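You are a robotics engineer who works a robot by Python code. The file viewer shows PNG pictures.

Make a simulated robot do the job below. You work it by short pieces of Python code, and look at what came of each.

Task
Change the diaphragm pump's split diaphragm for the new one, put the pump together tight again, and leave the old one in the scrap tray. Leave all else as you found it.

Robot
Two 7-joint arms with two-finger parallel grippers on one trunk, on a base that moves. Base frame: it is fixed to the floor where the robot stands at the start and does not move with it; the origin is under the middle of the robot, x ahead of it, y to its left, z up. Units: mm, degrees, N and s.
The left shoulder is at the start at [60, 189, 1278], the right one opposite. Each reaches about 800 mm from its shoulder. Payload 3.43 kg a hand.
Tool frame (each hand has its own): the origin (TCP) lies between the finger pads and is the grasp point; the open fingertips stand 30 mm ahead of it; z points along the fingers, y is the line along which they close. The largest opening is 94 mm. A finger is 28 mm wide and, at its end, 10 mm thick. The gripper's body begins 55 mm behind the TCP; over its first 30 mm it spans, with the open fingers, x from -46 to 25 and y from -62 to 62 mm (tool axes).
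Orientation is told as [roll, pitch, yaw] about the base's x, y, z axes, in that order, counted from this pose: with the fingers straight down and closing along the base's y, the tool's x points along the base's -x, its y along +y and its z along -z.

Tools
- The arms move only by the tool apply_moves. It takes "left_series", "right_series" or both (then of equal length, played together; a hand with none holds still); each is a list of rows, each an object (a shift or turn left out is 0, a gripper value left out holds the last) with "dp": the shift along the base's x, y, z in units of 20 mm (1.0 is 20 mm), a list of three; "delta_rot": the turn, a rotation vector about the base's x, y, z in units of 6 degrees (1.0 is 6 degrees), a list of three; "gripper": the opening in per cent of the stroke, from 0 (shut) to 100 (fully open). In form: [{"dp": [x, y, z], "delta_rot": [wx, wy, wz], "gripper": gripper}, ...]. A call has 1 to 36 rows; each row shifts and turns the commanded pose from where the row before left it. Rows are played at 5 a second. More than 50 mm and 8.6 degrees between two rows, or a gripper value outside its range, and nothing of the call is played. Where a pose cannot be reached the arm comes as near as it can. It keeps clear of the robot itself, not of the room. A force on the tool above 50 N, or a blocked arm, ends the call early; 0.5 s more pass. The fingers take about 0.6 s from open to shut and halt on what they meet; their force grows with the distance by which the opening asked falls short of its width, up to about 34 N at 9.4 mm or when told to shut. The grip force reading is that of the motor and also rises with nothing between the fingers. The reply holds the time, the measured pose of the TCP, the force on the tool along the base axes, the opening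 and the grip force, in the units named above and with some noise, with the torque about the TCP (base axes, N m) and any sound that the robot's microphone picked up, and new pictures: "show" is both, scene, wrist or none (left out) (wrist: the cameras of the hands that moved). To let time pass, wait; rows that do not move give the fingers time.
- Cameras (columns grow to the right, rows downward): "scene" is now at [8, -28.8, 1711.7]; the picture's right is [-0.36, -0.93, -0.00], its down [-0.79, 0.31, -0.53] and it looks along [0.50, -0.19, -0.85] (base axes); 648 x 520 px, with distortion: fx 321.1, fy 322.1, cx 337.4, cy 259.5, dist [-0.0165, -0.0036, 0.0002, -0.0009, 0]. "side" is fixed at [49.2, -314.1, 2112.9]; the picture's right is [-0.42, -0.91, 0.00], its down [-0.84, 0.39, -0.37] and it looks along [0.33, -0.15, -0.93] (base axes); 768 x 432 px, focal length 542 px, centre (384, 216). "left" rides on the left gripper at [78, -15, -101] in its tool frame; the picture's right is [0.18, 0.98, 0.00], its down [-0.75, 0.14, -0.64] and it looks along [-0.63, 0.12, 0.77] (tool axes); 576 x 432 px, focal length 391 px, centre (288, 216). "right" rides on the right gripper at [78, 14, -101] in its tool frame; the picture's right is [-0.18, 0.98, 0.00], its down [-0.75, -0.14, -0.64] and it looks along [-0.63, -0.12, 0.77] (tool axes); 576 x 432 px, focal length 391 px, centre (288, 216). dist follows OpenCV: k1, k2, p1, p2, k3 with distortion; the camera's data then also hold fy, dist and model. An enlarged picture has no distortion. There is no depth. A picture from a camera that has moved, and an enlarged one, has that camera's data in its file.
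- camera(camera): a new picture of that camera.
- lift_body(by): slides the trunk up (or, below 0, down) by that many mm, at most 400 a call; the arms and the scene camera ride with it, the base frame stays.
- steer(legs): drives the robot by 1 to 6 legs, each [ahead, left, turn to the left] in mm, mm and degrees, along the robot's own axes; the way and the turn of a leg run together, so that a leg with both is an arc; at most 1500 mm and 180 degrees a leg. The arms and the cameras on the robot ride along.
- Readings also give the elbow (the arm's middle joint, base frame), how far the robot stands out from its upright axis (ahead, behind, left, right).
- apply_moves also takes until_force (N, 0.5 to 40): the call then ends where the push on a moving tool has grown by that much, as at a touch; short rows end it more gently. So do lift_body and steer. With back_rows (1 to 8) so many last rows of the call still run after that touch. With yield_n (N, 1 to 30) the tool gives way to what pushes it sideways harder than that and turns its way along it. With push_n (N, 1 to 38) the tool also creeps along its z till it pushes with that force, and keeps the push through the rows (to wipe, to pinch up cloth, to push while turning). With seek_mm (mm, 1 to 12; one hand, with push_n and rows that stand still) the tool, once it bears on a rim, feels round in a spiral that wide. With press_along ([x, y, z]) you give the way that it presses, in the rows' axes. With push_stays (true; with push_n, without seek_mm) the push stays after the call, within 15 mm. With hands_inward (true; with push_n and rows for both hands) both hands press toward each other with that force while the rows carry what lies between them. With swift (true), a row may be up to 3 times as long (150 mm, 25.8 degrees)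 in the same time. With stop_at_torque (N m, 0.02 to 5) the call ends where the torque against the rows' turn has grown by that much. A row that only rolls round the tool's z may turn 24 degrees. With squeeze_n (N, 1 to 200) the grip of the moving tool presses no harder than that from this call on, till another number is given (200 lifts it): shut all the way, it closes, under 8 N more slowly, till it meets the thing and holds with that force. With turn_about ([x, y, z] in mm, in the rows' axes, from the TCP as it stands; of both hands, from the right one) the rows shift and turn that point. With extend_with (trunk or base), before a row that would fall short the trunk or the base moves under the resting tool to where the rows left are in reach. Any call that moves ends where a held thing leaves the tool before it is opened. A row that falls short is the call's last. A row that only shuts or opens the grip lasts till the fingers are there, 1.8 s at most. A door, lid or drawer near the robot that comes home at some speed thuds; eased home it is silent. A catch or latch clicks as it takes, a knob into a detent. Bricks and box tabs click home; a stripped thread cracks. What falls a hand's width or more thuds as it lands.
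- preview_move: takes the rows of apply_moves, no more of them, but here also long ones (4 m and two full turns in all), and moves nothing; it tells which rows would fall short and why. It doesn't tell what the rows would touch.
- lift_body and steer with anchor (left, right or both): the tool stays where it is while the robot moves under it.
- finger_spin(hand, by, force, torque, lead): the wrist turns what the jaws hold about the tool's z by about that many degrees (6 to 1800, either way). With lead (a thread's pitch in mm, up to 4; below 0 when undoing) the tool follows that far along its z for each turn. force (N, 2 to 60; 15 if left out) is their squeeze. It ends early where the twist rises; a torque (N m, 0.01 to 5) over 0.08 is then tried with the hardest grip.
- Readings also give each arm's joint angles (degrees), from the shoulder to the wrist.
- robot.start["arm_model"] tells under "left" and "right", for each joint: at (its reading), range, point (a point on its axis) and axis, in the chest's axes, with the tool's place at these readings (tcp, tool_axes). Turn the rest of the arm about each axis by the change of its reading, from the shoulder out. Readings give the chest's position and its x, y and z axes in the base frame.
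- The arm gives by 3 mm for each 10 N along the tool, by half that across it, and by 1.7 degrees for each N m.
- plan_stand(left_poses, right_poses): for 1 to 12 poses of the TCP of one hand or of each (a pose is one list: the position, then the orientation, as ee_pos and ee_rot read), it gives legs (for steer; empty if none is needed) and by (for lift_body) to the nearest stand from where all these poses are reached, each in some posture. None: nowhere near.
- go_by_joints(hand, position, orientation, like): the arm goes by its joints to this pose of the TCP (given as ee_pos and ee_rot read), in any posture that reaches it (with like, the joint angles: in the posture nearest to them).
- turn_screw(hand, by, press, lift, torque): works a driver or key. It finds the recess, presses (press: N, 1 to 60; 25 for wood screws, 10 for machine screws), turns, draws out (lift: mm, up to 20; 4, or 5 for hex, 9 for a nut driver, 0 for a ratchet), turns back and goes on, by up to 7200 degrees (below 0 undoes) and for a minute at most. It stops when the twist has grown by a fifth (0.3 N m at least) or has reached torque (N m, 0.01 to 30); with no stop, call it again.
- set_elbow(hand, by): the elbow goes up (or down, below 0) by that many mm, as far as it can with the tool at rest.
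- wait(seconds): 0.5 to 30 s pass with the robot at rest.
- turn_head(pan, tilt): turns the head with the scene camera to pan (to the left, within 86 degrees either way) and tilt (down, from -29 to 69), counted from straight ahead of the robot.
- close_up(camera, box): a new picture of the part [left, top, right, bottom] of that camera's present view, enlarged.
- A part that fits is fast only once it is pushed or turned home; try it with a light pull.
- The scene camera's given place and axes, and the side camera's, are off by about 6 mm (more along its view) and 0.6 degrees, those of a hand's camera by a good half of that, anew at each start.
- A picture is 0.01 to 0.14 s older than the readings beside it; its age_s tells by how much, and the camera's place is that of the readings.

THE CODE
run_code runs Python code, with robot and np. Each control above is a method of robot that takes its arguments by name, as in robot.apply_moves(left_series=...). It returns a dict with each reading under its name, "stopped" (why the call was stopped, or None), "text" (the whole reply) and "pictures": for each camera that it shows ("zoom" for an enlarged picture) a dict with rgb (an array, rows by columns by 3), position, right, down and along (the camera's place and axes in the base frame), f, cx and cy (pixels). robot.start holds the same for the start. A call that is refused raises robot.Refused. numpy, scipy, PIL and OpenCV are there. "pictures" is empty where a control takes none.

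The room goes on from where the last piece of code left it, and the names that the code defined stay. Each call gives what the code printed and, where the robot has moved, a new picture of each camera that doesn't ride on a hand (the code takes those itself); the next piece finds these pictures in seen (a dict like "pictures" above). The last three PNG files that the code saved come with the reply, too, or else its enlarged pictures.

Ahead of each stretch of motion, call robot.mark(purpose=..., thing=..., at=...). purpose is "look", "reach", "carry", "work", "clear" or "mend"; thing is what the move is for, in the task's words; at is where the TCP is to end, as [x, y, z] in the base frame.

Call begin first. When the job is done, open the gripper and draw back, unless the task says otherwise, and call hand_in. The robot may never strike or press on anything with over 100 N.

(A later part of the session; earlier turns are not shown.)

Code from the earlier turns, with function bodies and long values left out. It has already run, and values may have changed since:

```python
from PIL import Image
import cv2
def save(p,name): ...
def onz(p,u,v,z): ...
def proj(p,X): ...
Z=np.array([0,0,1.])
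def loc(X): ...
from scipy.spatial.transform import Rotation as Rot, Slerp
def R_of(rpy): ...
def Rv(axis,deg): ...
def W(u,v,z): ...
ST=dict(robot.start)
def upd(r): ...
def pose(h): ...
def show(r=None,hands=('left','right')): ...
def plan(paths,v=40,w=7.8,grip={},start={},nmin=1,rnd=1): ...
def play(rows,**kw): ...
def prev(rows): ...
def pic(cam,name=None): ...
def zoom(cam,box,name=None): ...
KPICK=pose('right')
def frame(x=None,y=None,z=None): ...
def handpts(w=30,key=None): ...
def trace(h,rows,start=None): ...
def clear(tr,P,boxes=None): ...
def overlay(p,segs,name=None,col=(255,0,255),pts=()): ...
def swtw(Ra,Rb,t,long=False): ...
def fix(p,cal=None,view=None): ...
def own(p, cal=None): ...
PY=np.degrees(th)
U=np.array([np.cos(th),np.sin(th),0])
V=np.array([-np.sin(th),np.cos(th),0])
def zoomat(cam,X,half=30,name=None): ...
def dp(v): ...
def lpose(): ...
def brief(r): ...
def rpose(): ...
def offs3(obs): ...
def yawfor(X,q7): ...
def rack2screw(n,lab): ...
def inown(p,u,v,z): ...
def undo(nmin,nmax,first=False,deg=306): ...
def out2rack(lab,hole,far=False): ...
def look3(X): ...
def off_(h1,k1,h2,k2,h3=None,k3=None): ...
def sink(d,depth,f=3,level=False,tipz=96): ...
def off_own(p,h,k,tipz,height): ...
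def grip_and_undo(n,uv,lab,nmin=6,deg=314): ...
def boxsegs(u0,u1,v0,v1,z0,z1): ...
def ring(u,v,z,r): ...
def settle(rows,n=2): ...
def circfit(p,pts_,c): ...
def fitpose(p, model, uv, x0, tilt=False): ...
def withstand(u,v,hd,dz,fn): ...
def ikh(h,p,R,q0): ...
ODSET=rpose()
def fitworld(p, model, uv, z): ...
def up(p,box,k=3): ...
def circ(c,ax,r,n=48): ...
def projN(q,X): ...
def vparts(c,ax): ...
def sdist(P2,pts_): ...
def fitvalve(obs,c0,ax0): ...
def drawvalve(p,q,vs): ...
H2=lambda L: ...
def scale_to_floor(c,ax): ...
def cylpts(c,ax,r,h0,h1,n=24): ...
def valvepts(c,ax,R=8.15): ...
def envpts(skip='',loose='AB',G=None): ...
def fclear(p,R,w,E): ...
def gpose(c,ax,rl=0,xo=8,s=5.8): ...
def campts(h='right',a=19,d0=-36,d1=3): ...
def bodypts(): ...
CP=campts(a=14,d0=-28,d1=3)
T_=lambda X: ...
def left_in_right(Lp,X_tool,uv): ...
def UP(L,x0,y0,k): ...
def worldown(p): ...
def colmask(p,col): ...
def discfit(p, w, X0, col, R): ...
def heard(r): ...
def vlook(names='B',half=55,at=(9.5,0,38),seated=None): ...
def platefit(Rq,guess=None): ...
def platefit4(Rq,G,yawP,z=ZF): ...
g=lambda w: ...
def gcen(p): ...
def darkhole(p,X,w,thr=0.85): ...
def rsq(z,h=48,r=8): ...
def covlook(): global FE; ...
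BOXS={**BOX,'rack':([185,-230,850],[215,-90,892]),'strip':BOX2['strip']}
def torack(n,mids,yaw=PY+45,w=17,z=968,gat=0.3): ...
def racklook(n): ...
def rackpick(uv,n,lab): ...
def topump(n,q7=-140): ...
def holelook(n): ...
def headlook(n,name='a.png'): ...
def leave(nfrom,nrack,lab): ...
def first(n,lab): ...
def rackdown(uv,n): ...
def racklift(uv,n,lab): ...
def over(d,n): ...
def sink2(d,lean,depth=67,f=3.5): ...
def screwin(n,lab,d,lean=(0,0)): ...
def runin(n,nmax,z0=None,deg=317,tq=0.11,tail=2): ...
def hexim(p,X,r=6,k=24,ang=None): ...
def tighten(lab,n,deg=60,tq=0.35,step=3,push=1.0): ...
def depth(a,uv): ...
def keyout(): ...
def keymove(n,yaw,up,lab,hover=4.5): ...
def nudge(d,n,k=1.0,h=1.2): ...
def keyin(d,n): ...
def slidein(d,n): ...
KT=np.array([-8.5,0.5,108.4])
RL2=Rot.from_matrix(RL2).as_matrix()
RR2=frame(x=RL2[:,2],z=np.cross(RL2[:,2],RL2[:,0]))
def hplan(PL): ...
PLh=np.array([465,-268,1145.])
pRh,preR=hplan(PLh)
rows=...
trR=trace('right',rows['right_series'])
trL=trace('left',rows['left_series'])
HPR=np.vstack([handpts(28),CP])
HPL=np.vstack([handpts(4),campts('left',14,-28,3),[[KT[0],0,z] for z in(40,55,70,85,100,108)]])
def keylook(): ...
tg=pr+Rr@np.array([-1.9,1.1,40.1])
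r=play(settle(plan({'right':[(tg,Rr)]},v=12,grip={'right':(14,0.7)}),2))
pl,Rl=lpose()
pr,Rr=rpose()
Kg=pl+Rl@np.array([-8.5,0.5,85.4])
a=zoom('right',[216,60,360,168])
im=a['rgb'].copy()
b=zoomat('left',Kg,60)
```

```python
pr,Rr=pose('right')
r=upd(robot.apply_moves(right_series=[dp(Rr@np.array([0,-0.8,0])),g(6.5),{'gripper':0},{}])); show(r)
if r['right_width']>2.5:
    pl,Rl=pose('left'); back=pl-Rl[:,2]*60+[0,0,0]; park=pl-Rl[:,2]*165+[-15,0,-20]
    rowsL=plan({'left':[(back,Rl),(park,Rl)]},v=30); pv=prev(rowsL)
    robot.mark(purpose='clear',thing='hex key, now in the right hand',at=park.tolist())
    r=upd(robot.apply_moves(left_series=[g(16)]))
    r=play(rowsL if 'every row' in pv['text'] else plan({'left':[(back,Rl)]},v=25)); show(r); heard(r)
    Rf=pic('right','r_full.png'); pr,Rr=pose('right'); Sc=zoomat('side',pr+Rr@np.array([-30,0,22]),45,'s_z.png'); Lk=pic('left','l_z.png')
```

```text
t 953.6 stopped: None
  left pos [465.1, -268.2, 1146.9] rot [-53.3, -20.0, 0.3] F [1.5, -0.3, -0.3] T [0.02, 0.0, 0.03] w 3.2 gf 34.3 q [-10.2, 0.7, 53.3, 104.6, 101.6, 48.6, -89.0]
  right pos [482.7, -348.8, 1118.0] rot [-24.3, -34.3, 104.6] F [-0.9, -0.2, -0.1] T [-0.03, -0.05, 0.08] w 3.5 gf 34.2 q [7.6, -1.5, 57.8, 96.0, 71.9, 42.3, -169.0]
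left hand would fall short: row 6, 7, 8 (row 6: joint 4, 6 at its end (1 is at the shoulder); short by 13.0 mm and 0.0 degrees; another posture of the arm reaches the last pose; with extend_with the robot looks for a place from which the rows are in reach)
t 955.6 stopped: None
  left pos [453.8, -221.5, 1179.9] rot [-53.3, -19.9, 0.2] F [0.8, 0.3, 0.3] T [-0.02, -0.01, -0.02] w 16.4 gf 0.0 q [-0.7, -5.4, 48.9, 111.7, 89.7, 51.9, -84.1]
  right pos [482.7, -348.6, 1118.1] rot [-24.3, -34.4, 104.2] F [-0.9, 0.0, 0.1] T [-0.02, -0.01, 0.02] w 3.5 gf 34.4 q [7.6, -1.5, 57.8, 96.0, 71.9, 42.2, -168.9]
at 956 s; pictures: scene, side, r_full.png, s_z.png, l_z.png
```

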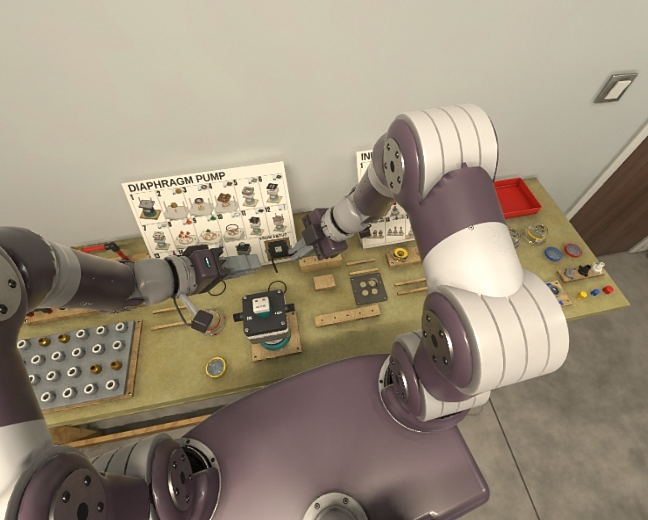

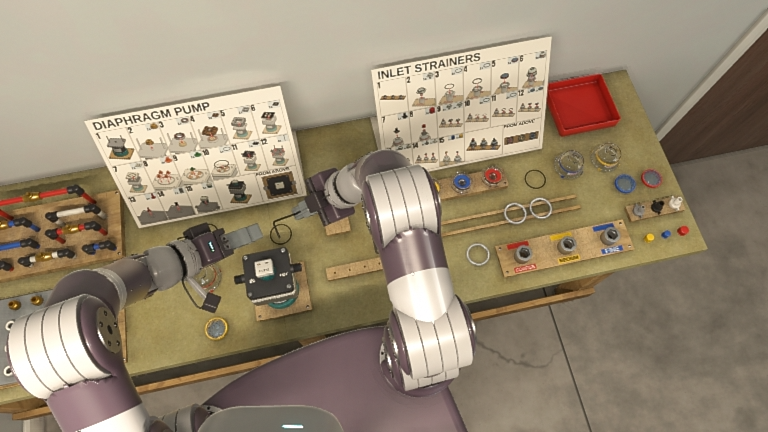

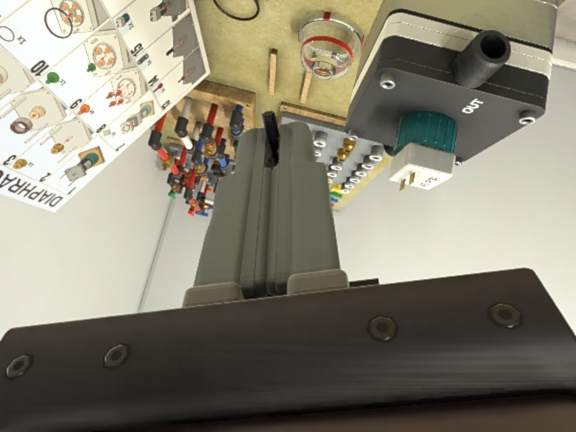

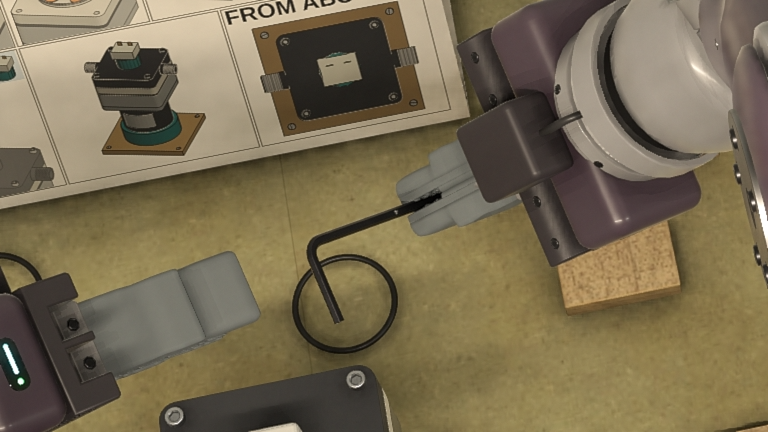

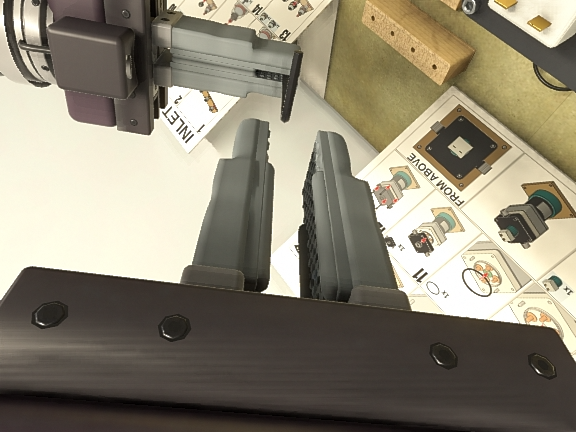

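```python
S0=dict(robot.start['pictures']['side']); S0['cam']='side'; c=proj(fix(S0),W(135,-150,866)); x0,y0=int(c[0]-50),int(c[1]-35)
now=pic('side')
Image.fromarray(np.hstack([up(S0,(x0,y0,x0+100,y0+70),6),up(now,(x0,y0,x0+100,y0+70),6)])).save('a.png')
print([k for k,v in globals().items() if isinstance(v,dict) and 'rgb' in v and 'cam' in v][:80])
Rk=R_of([0,0,80.6-180]); pk=KPICK[0]+3*U-2*V; print(loc(pk))
pr,Rr=pose('right'); pl,Rl=pose('left')
Rlp=R_of([-18,-14,-35]); plp=np.array([440,-10,1175.])
wR=[(pr+[6,-4,-2],swtw(Rr,R_of([0,0,60]),0.7)),(np.array([500,-356,1085.]),R_of([0,0,5])),(np.array([510,-356,1010.]),R_of([0,0,-60])),(pk+[0,0,45],R_of([0,0,-95])),(pk+[0,0,14],Rk)]
rR=plan({'right':wR},w=8.3)['right_series']; rL=plan({'left':[(plp,Rlp)]},v=30,w=6)['left_series']
rows={'right_series':rR+[{}]*2,'left_series':rL+[{}]*(len(rR)-len(rL)+2)}; print(len(rR),len(rL)); pv=prev(rows)
trR=trace('right',rows['right_series']); trL=trace('left',rows['left_series'])
KP=np.array([[x,0,22] for x in(23,0,-25,-50,-71)]+[[-71,y,22] for y in(15,34)],float)
HPR=np.vstack([handpts(4),CP,KP]); HPL=np.vstack([handpts(16),campts('left',14,-28,3)])
print('hands apart',min(np.linalg.norm((HPR@a[1].T+a[0])[:,None]-(HPL@b[1].T+b[0])[None],axis=2).min() for a,b in zip(trR,trL)),clear(trR,HPR,BOXS),clear(trL,HPL))
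```

```text
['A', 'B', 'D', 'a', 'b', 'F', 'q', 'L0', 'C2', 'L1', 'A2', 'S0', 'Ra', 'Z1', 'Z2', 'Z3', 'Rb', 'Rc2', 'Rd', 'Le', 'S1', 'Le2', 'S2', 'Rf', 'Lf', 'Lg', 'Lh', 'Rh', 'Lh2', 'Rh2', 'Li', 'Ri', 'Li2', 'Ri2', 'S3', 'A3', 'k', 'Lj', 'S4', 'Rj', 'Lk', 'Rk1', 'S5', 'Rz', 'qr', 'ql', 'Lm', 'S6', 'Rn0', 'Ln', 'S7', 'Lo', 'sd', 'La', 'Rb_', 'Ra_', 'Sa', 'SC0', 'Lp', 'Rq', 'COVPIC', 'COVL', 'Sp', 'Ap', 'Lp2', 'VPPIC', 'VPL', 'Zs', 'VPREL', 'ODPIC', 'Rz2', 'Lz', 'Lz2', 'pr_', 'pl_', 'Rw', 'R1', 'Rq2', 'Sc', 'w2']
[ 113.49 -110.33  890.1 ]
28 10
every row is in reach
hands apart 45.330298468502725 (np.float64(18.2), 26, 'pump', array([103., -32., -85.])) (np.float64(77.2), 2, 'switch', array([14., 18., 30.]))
at 956 s; pictures: scene, side, a.png
```

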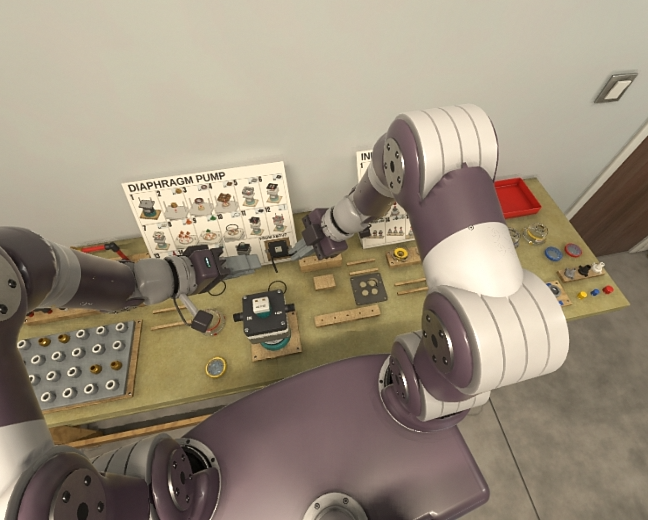

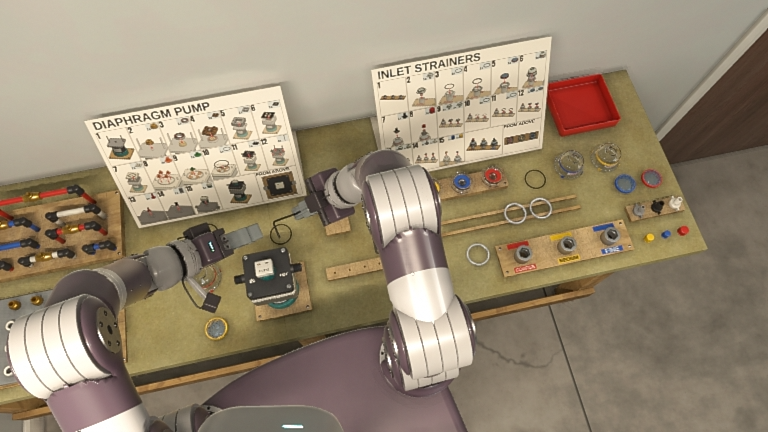

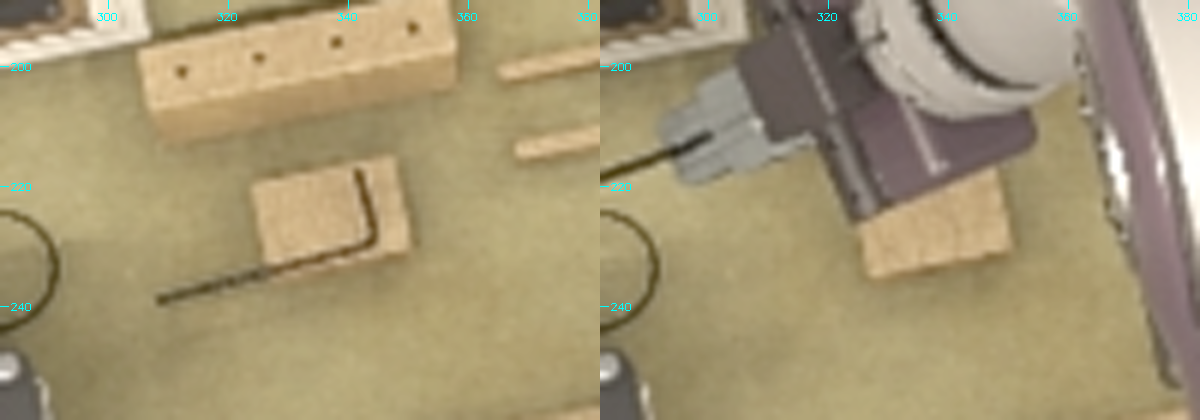

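```python
pk=KPICK[0]+5*U-2*V
wR=[(pr+[6,-4,-2],swtw(Rr,R_of([0,0,60]),0.7)),(np.array([500,-356,1085.]),R_of([0,0,5])),(np.array([512,-356,1010.]),R_of([0,0,-60])),(pk+[0,0,45],R_of([0,0,-95])),(pk+[0,0,12],Rk)]
rR=plan({'right':wR},w=8.3)['right_series']; rows={'right_series':rR+[{}]*2,'left_series':rL+[{}]*(len(rR)-len(rL)+2)}
robot.mark(purpose='carry',thing='hex key, back onto its block',at=pk.tolist())
r=play(rows); show(r); heard(r)
pr,Rr=pose('right'); seg=[[pr+Rr@x for x in KP]]
a=zoomat('left',W(130,-140,870),40); b=zoomat('scene',W(130,-140,875),44); c=zoomat('right',W(125,-130,868),70)
Image.fromarray(np.hstack([overlay(a,seg),c['rgb']])).save('a.png'); save(b,'b.png')
```

```text
t 962.2 stopped: None
  left pos [441.0, -8.1, 1175.3] rot [-18.1, -14.1, -34.8] F [-0.1, 0.4, -0.5] T [0.01, 0.01, 0.03] w 16.4 gf 0.0 q [23.5, -0.5, 33.8, 108.4, 28.7, 49.6, -78.9]
  right pos [518.4, -355.7, 901.4] rot [0.1, -0.4, -99.0] F [0.4, 0.1, -0.8] T [0.01, -0.01, 0.02] w 3.5 gf 33.5 q [-11.7, 54.0, 29.5, 81.5, -1.3, 15.0, 109.4]
at 962 s; pictures: scene, side, a.png, b.png
```

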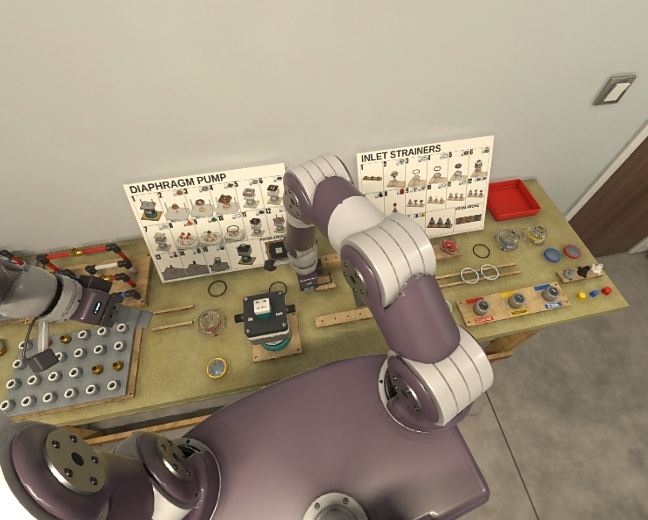

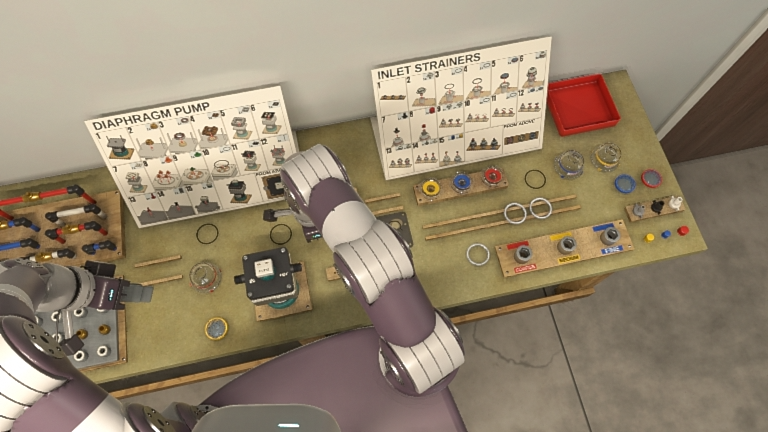

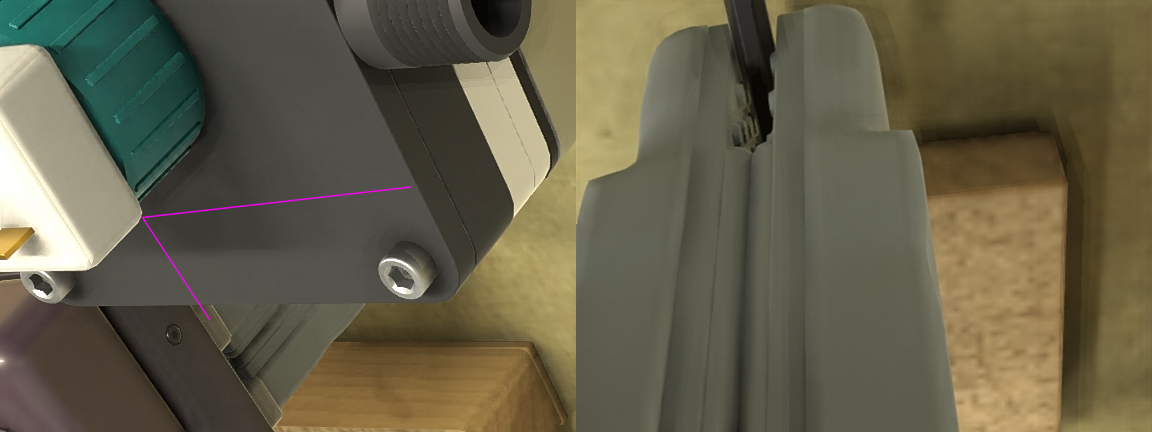

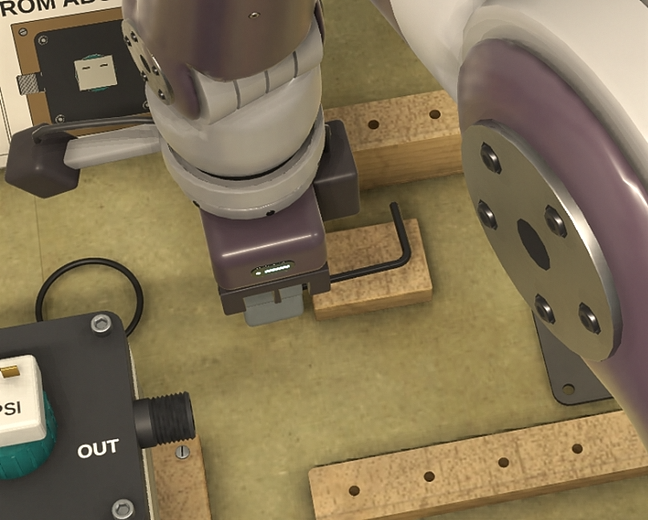

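```python
pr,Rr=pose('right'); e=inown(c,490,182,pr[2]-866); e2_=inown(c,356,197,pr[2]-866); print(e,e2_)
sx=max(0,e2_[0]+17.5); d=Rr@np.array([sx,0,0]); d[2]=0; print(d)
rows=[dp(d+[0,0,-2.5]),dp([0,0,-3]),dp([0,0,-2.5])]+[dp([0,0,-1.2])]*6
r=upd(robot.apply_moves(right_series=rows,until_force=1.8)); brief(r); heard(r)
b=zoomat('scene',W(130,-140,875),44,'b.png')
```

```text
[-19.75  35.36  35.4 ] [-18.96  17.41  35.4 ]
[0. 0. 0.]
t 964.7 pos [519.3, -355.9, 888.0] rot [0.1, -0.4, -99.0] F [0.8, 0.3, 2.7] T [-0.02, -0.02, 0.01] w 3.5 gf 33.8 q7 109.7 stopped in row 9 (right hand): the force on the tool changed by as much as was asked; the commanded pose now lies on the row's line, as far along as the tool got
at 965 s; pictures: scene, side, b.png
```

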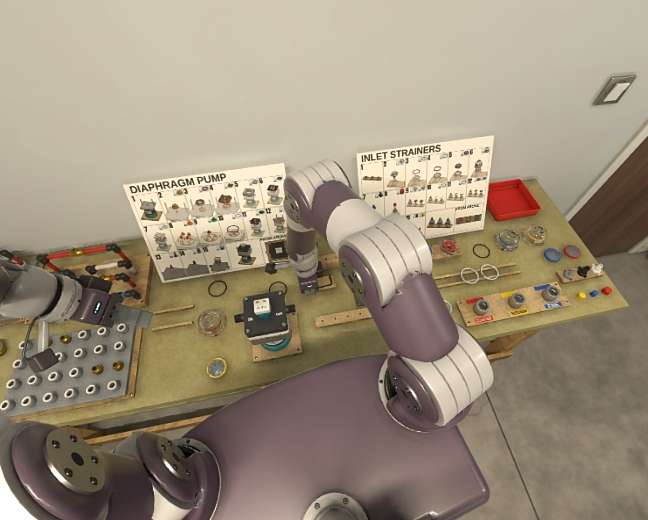

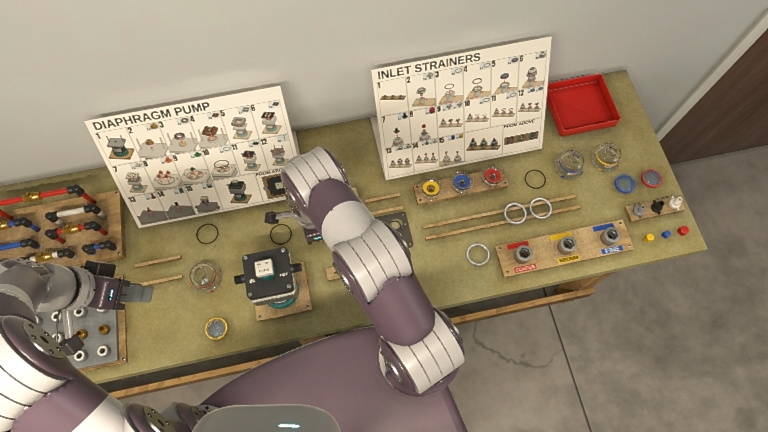

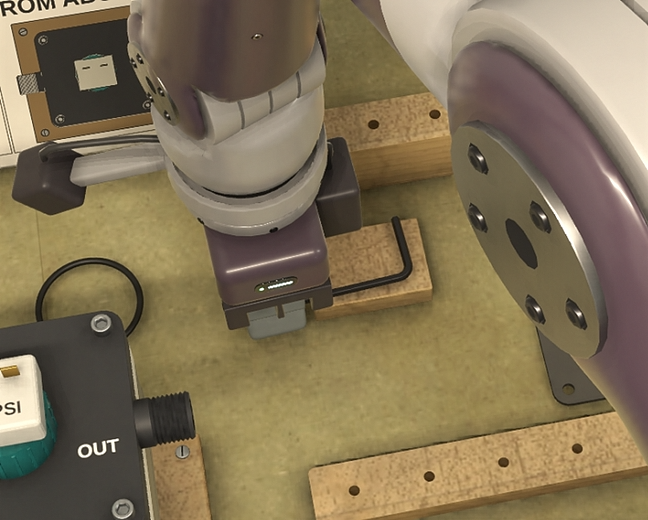

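```python
robot.mark(purpose='clear',thing='hex key',at=[519,-356,915])
r=upd(robot.apply_moves(right_series=[g(8),g(15)]))
pr,Rr=pose('right'); po,Ro=ODSET
rows=plan({'right':[(pr+[0,0,22],Rr),(pr+(po-pr)*[.4,.4,0]+[0,0,42],swtw(Rr,Ro,0.4)),(po+[0,0,22],Ro)]},v=30,grip={'right':(68,0.4)})
tr=trace('right',rows['right_series']); print(clear(tr,np.vstack([handpts(68)[[0,1,6,7,12,13,18,19]],CP,bodypts()]),{**BOXS})); prev(rows)
robot.mark(purpose='reach',thing='old split diaphragm',at=po.tolist())
r=play(settle(rows,2)); brief(r); heard(r)
Rf=pic('right','r_full.png'); b=zoom('side',[290,175,390,231],'b.png'); T=zoom('side',[520,60,660,139],'t.png')
```

```text
(np.float64(14.2), 0, 'rack', array([-14.,  54., -10.]))
every row is in reach
t 968.6 pos [450.2, -522.3, 903.0] rot [0.0, 0.1, -57.6] F [-0.05, -0.36, -0.37] T [0.0, 0.0, 0.03] w 67.8 gf 0.0 q7 38.3 None
at 969 s; pictures: scene, side, r_full.png, b.png, t.png
```

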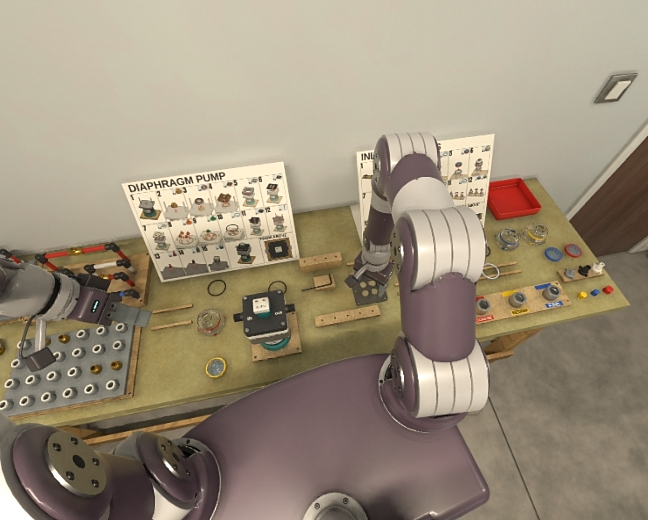

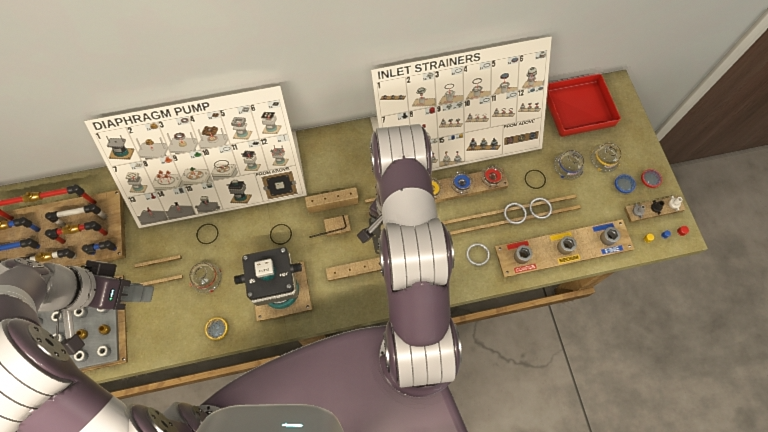

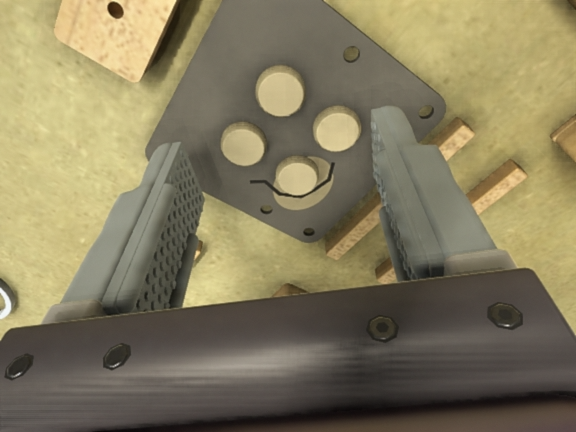

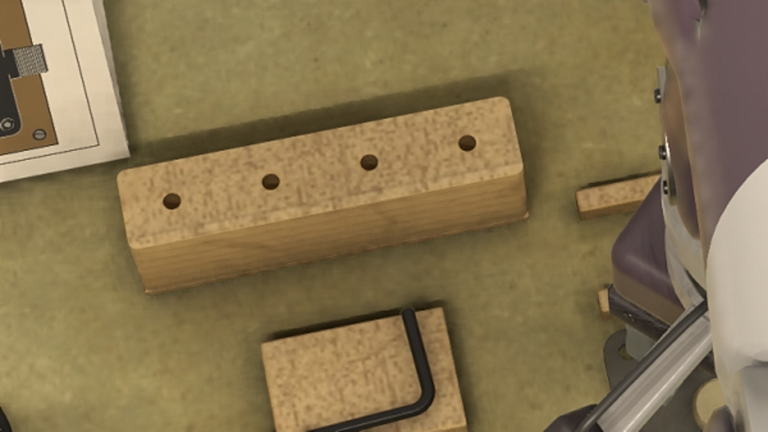

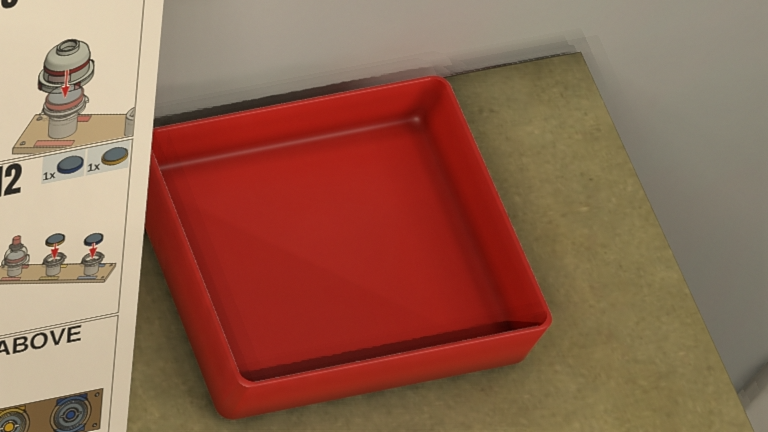

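```python
qT=fix(T)
fl=[loc(onz(qT,*uv,848.5)) for uv in[(228,417),(522,360)]]; print('bottom front corners',np.round(fl))
for z in(880,886,892):
    print(z,[loc(onz(qT,*uv,z))[:2].round() for uv in[(243,385),(550,320),(443,77),(152,128)]])
print('floor corners',[loc(onz(qT,*uv,851))[:2].round() for uv in[(420,120),(505,318),(160,167)]])
print('bench corner',loc(onz(qT,581,53,848.5)).round())
qR=np.array(ST['right_joint angles'])
for vb in(-560,-690):
  for dz in(0,70,130):
    for tilt in(0,10,20):
        R=Rv(V,-tilt)@R_of([0,0,PY-45]); X=W(325,-880,886+48*np.sin(np.radians(tilt)))
        print(vb,dz,tilt,withstand(-348,vb,PY,dz,lambda:ikh('right',X,R,qR)))
print(loc([ST['robot x, y, heading'][0],ST['robot x, y, heading'][1],0]),ST['stands out'])
```

```text
bottom front corners [[ 259. -788.  848.]
 [ 258. -940.  848.]]
880 [array([ 258., -786.]), array([ 261., -942.]), array([ 404., -942.]), array([ 406., -790.])]
886 [array([ 256., -783.]), array([ 258., -938.]), array([ 401., -938.]), array([ 403., -787.])]
892 [array([ 253., -780.]), array([ 255., -934.]), array([ 397., -934.]), array([ 399., -784.])]
floor corners [array([ 400., -939.]), array([ 281., -939.]), array([ 401., -801.])]
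bench corner [  423. -1036.   848.]
-560 0 0 (array([ 12., 108., -12.,  20.,   0.,  58.,  33.]), -2.8, 46.8)
-560 0 10 (array([ 13., 108., -12.,  20.,   3.,  52.,  31.]), 2.8, 20.7)
-560 0 20 (array([ 14., 102., -14.,  36.,   8.,  37.,  26.]), 12.0, 0.0)
-560 70 0 (array([ 12., 114., -12.,  20.,   0.,  49.,  33.]), 6.0, 66.3)
-560 70 10 (array([ 13., 114., -12.,  20.,   3.,  43.,  30.]), 12.0, 40.9)
-560 70 20 (array([ 14., 115., -12.,  20.,   8.,  36.,  26.]), 13.7, 17.0)
-560 130 0 (array([ 12., 119., -12.,  20.,   0.,  42.,  33.]), 13.5, 88.0)
-560 130 10 (array([ 13., 120., -12.,  20.,   3.,  35.,  30.]), 13.7, 63.6)
-560 130 20 (array([ 14., 121., -12.,  20.,   9.,  28.,  25.]), 13.7, 41.3)
-690 0 0 (array([  0., 108., -12.,  20.,   0.,  59.,  45.]), -4.2, 36.3)
-690 0 10 (array([  0., 108., -12.,  20.,   0.,  53.,  45.]), 1.5, 9.3)
-690 0 20 (array([  0.,  95., -13.,  50.,   0.,  28.,  44.]), 12.7, 0.0)
-690 70 0 (array([  0., 114., -12.,  20.,   0.,  50.,  45.]), 4.7, 55.8)
-690 70 10 (array([  0., 114., -12.,  20.,   0.,  44.,  45.]), 11.0, 29.5)
-690 70 20 (array([  0., 115., -12.,  20.,   0.,  37.,  45.]), 13.7, 4.6)
-690 130 0 (array([  0., 119., -12.,  20.,   0.,  43.,  45.]), 12.5, 77.7)
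-690 130 10 (array([  0., 120., -12.,  20.,   0.,  36.,  45.]), 13.7, 52.5)
-690 130 20 (array([  0., 121., -12.,  20.,   0.,  28.,  44.]), 13.7, 29.1)
[-343.39  -78.57    0.  ] [440.0, 252.0, 373.0, 327.0]
at 969 s; pictures: none, as the robot has not moved
```

```python
pr,Rr=pose('right'); P=np.array([inown(Rf,*uv,pr[2]-854.5) for uv in[(243,146),(337,131),(280,93),(296,178)]]); print(P.round(1),P.mean(0))
dd=P[1]-P[0]; print('yaw err',np.degrees(np.arctan2(dd[0],dd[1])))
h=P.mean(0); d=Rr@np.array([h[0],h[1],0]); d[2]=0; dz=885.5-pr[2]
rows=[dp(d*0.6+[0,0,dz*0.2]),dp(d*0.4+[0,0,dz*0.3]),dp([0,0,dz*0.3]),dp([0,0,dz*0.2])]+[dp([0,0,-1.2])]*6
r=upd(robot.apply_moves(right_series=rows,until_force=2.5)); brief(r)
r=upd(robot.apply_moves(right_series=[dp([0,0,0.3]),{'gripper':0},{}],squeeze_n=22)); brief(r)
Rf=pic('right','r_full.png')
```

```text
[[ -2.1 -17.   48.5]
 [ -2.3  23.   48.5]
 [ 17.9   2.9  48.5]
 [-22.4   2.4  48.5]] [-2.22  2.85 48.5 ]
yaw err -0.20312077353367228
t 971.1 pos [455.4, -522.6, 882.9] rot [0.0, 0.1, -57.6] F [0.4, -0.1, 0.0] T [-0.01, -0.03, -0.01] w 67.8 gf 0.1 q7 38.7 stopped in row 10 (right hand): the force on the tool changed by as much as was asked; the commanded pose now lies on the row's line, as far along as the tool got
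t 972.4 pos [455.6, -523.4, 883.1] rot [-0.1, 0.2, -57.6] F [-0.02, 0.14, -0.21] T [-0.03, -0.02, 0.01] w 57.4 gf 20.1 q7 38.8 None
at 972 s; pictures: scene, side, r_full.png
```

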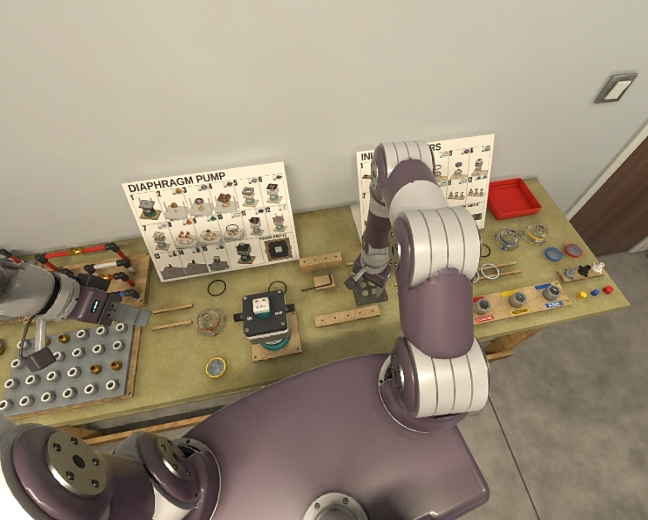

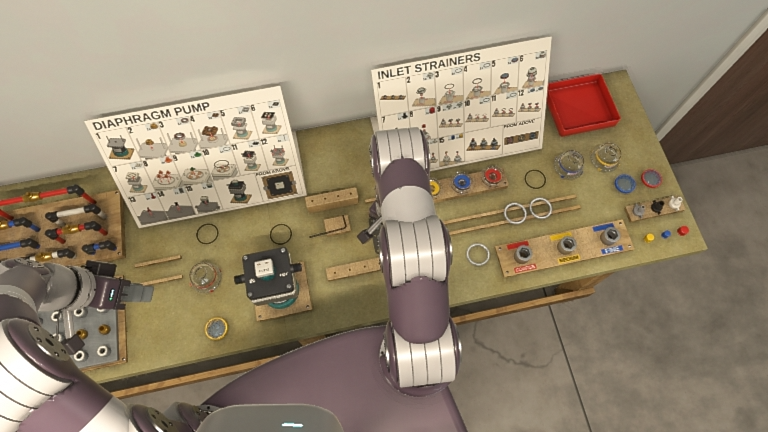

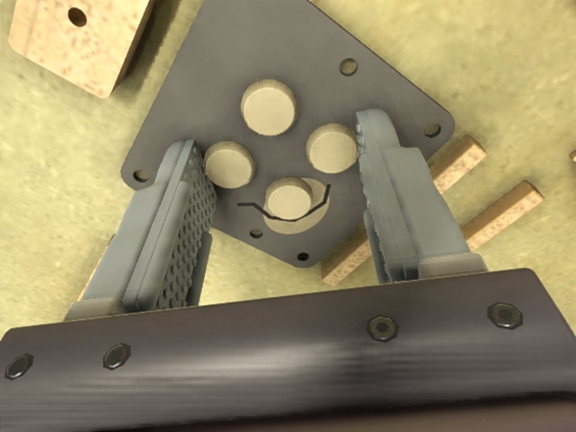

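```python
pr,Rr=pose('right'); PTRAY=W(322,-863,900)
robot.mark(purpose='carry',thing='old split diaphragm, into the scrap tray',at=PTRAY.tolist())
r=play(plan({'right':[(pr+[0,0,30],Rr),(W(85,-285,1020),Rr)]},v=22)); brief(r); heard(r)
Rf=pic('right','r_full.png')
now=pic('side'); Image.fromarray(np.hstack([up(S0,(225,235,325,330),5),up(now,(225,235,325,330),5)])).save('a.png')
Lk=zoomat('left',W(0,0,1015),70,'l_z.png')
# the way for the base, in the robot's own axes
x,y,hd_=ST['robot x, y, heading']; dW=W(-365,-640,0)-np.array([x,y,0]); leg=Rv(Z,hd_).T@dW; print(leg)
qs=fix(pic('side'))
print('leg top',loc(onz(qs,585,295,800)).round(),[loc(onz(fix(pic('scene')),500,352,z)).round() for z in(400,600,750)])
```

```text
t 974.6 pos [448.6, -519.2, 1020.6] rot [-0.1, 0.2, -57.6] F [0.4, 0.0, -1.1] T [0.0, 0.0, 0.01] w 57.4 gf 20.3 q7 39.6 None
[-115.78 -549.78    0.  ]
leg top [-154. -721.  800.] [array([ -80., -839.,  400.]), array([-118., -726.,  600.]), array([-146., -642.,  750.])]
at 975 s; pictures: scene, side, r_full.png, a.png, l_z.png
```

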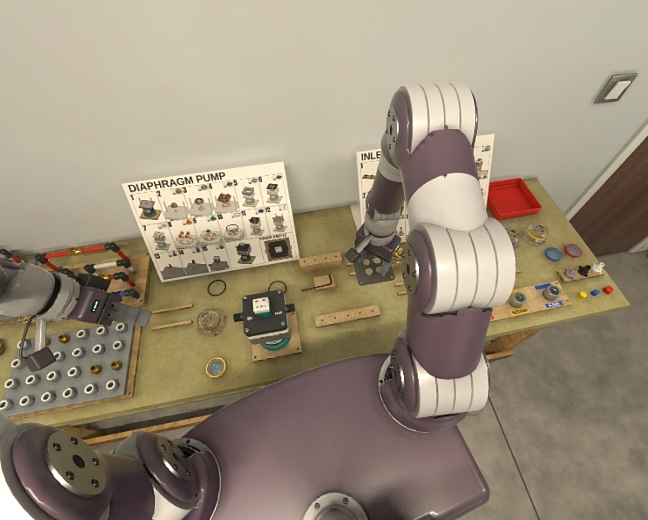

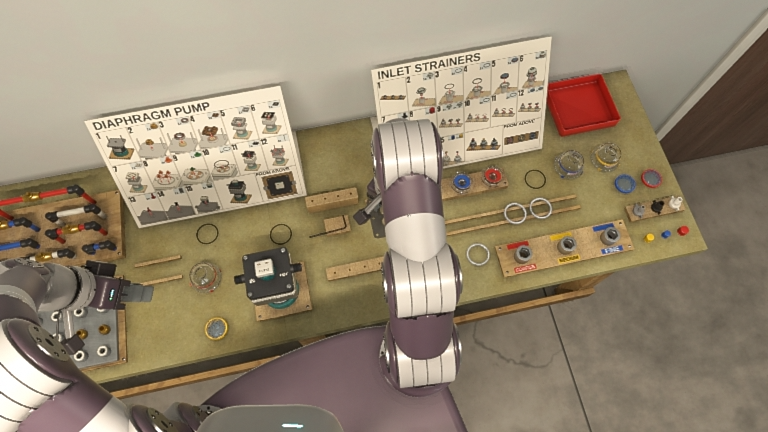

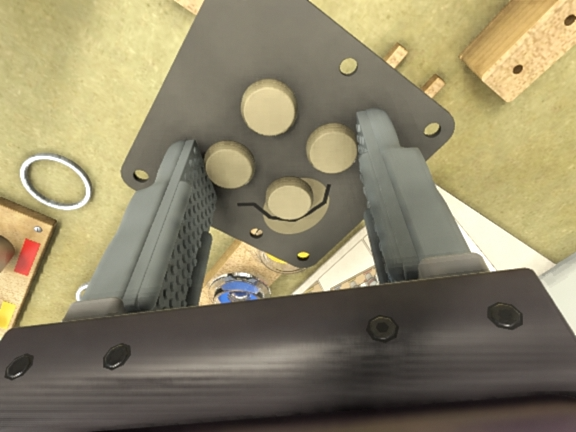

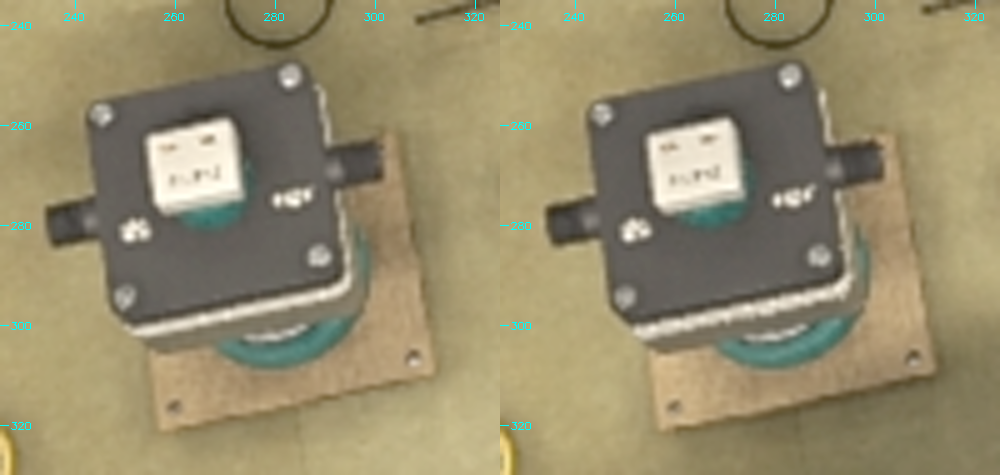

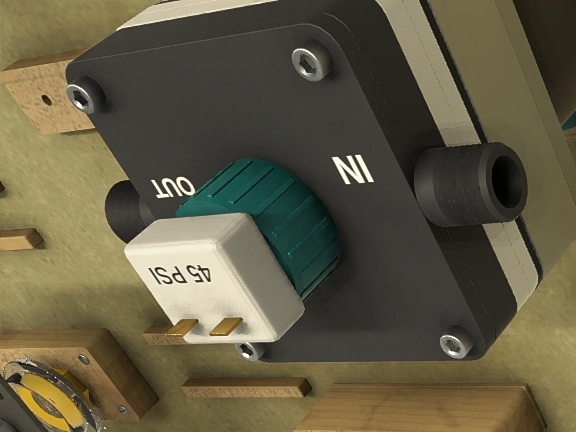

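```python
ring=lambda z:[W(-365,-640,z)+265*np.array([np.cos(t),np.sin(t),0]) for t in np.linspace(0,2*np.pi,40)]
a=pic('side'); b=pic('scene'); overlay(a,[ring(0),ring(250)],'a.png'); overlay(b,[ring(0),ring(250)],'b.png')
```

```text
at 975 s; pictures: a.png, b.png
```

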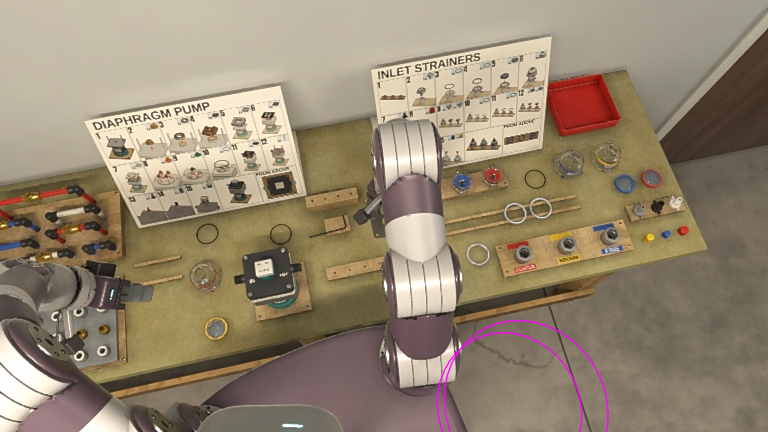

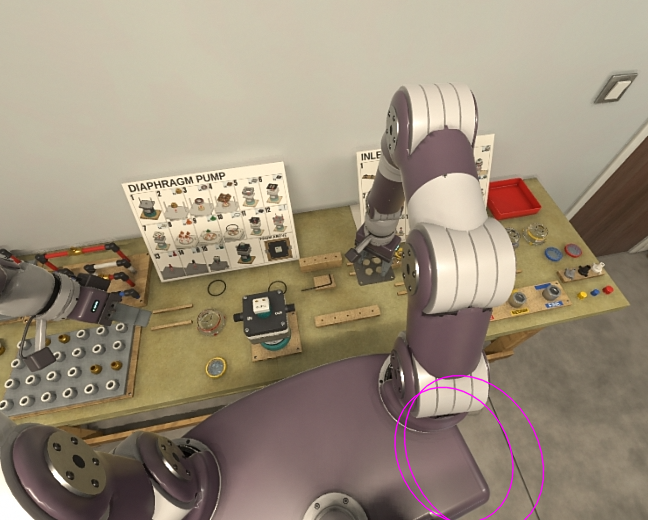

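```python
r=upd(robot.steer(legs=[[-118,-550,0]])); show(r); heard(r)
x,y,hd_=ST['robot x, y, heading']; print(loc([x,y,0]),hd_)
Rf=pic('right','r_full.png')
pr,Rr=pose('right'); print(loc(pr))
for tilt in(8,12,16):
    R=Rv(V,-tilt)@R_of([0,0,PY-45]); X=W(322,-863,853+48*np.sin(np.radians(tilt)))-R[:,2]*32
    print(tilt,ikh('right',X,R,ST['right_joint angles']))
```

```text
t 978.3 stopped: None
  left pos [297.6, -565.3, 1176.1] rot [-18.0, -14.0, -35.4] F [0.1, 0.4, -0.3] T [0.03, 0.0, 0.0] w 16.4 gf 0.0 q [23.5, -1.2, 33.9, 108.0, 28.3, 50.6, -78.2]
  right pos [299.7, -1075.1, 1020.6] rot [-0.1, 0.2, -58.2] F [0.4, -0.6, -0.3] T [0.02, 0.02, -0.02] w 57.4 gf 19.8 q [15.2, 26.7, 31.4, 105.2, 0.2, 16.8, 39.5]
[-368.25 -645.66    0.  ] -3.0
[  58.49 -859.04 1020.6 ]
8 (array([ 13., 106., -12.,  23.,   1.,  55.,  40.]), 0.3, 0.4)
12 (array([13., 87., 15., 24.,  1., 43., 40.]), 12.0, 0.0)
16 (array([14., 84.,  7., 44.,  3., 29., 39.]), 25.7, 0.0)
at 978 s; pictures: scene, side, r_full.png
```

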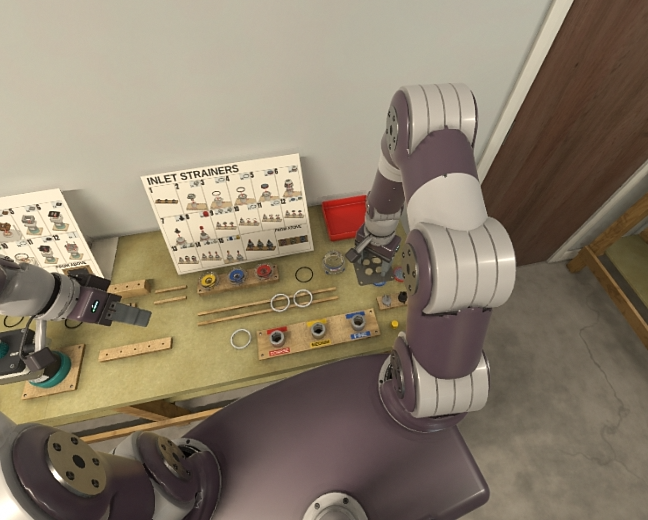

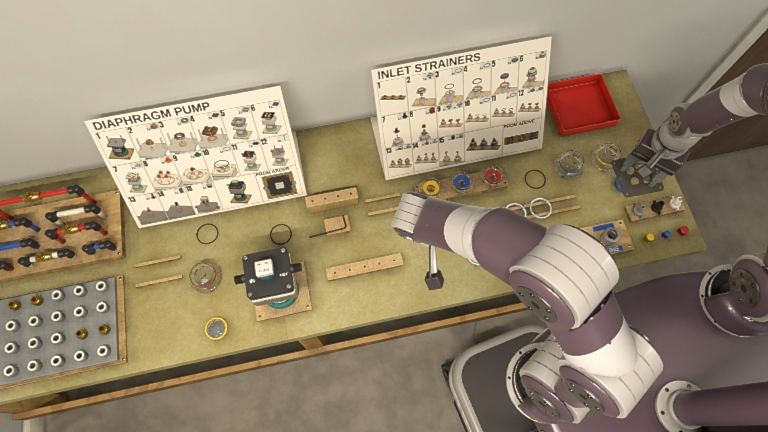

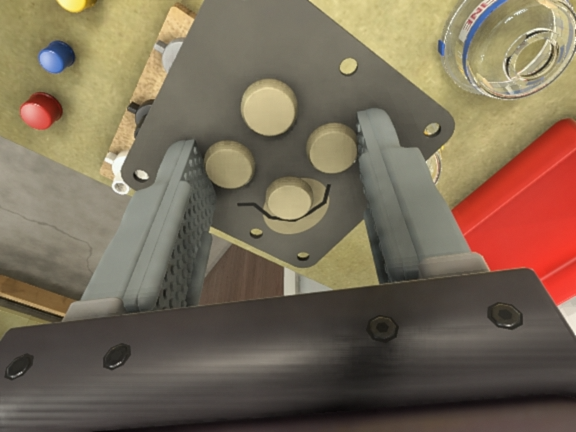

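```python
tilt=14; Rt=Rv(V,-tilt)@R_of([0,0,PY-45]); DC=np.array([1.5,0,32.5])
def dpose(u,v,zlow): return W(u,v,zlow+48*np.sin(np.radians(tilt)))-Rt@DC
hov=dpose(325,-863,900); pr,Rr=pose('right')
rows=plan({'right':[((pr+hov)/2+[0,0,12],swtw(Rr,Rt,0.6)),(hov,Rt)]},v=34); pv=prev(rows)
pv2=prev({'right_series':rows['right_series']+[dp([0,0,-48])]})
if 'every row' in pv['text']:
    r=play(settle(rows,2)); brief(r); heard(r)
Rf=pic('right'); pr,Rr=pose('right')
rim=[W(u,v,882) for u,v in[(258,-786),(260,-940),(403,-940),(405,-789),(258,-786)]]
overlay(Rf,[rim],'r_full.png'); T=zoom('side',[520,40,680,130],'t.png'); Sc=zoomat('scene',W(330,-863,880),50,'s_z.png')
```

```text
every row is in reach
every row is in reach
t 981.2 pos [552.1, -1136.7, 943.7] rot [9.8, -10.0, -58.6] F [0.39, -0.68, -0.27] T [0.0, 0.01, -0.01] w 57.4 gf 20.1 q7 40.1 None
at 981 s; pictures: scene, side, r_full.png, t.png, s_z.png
```

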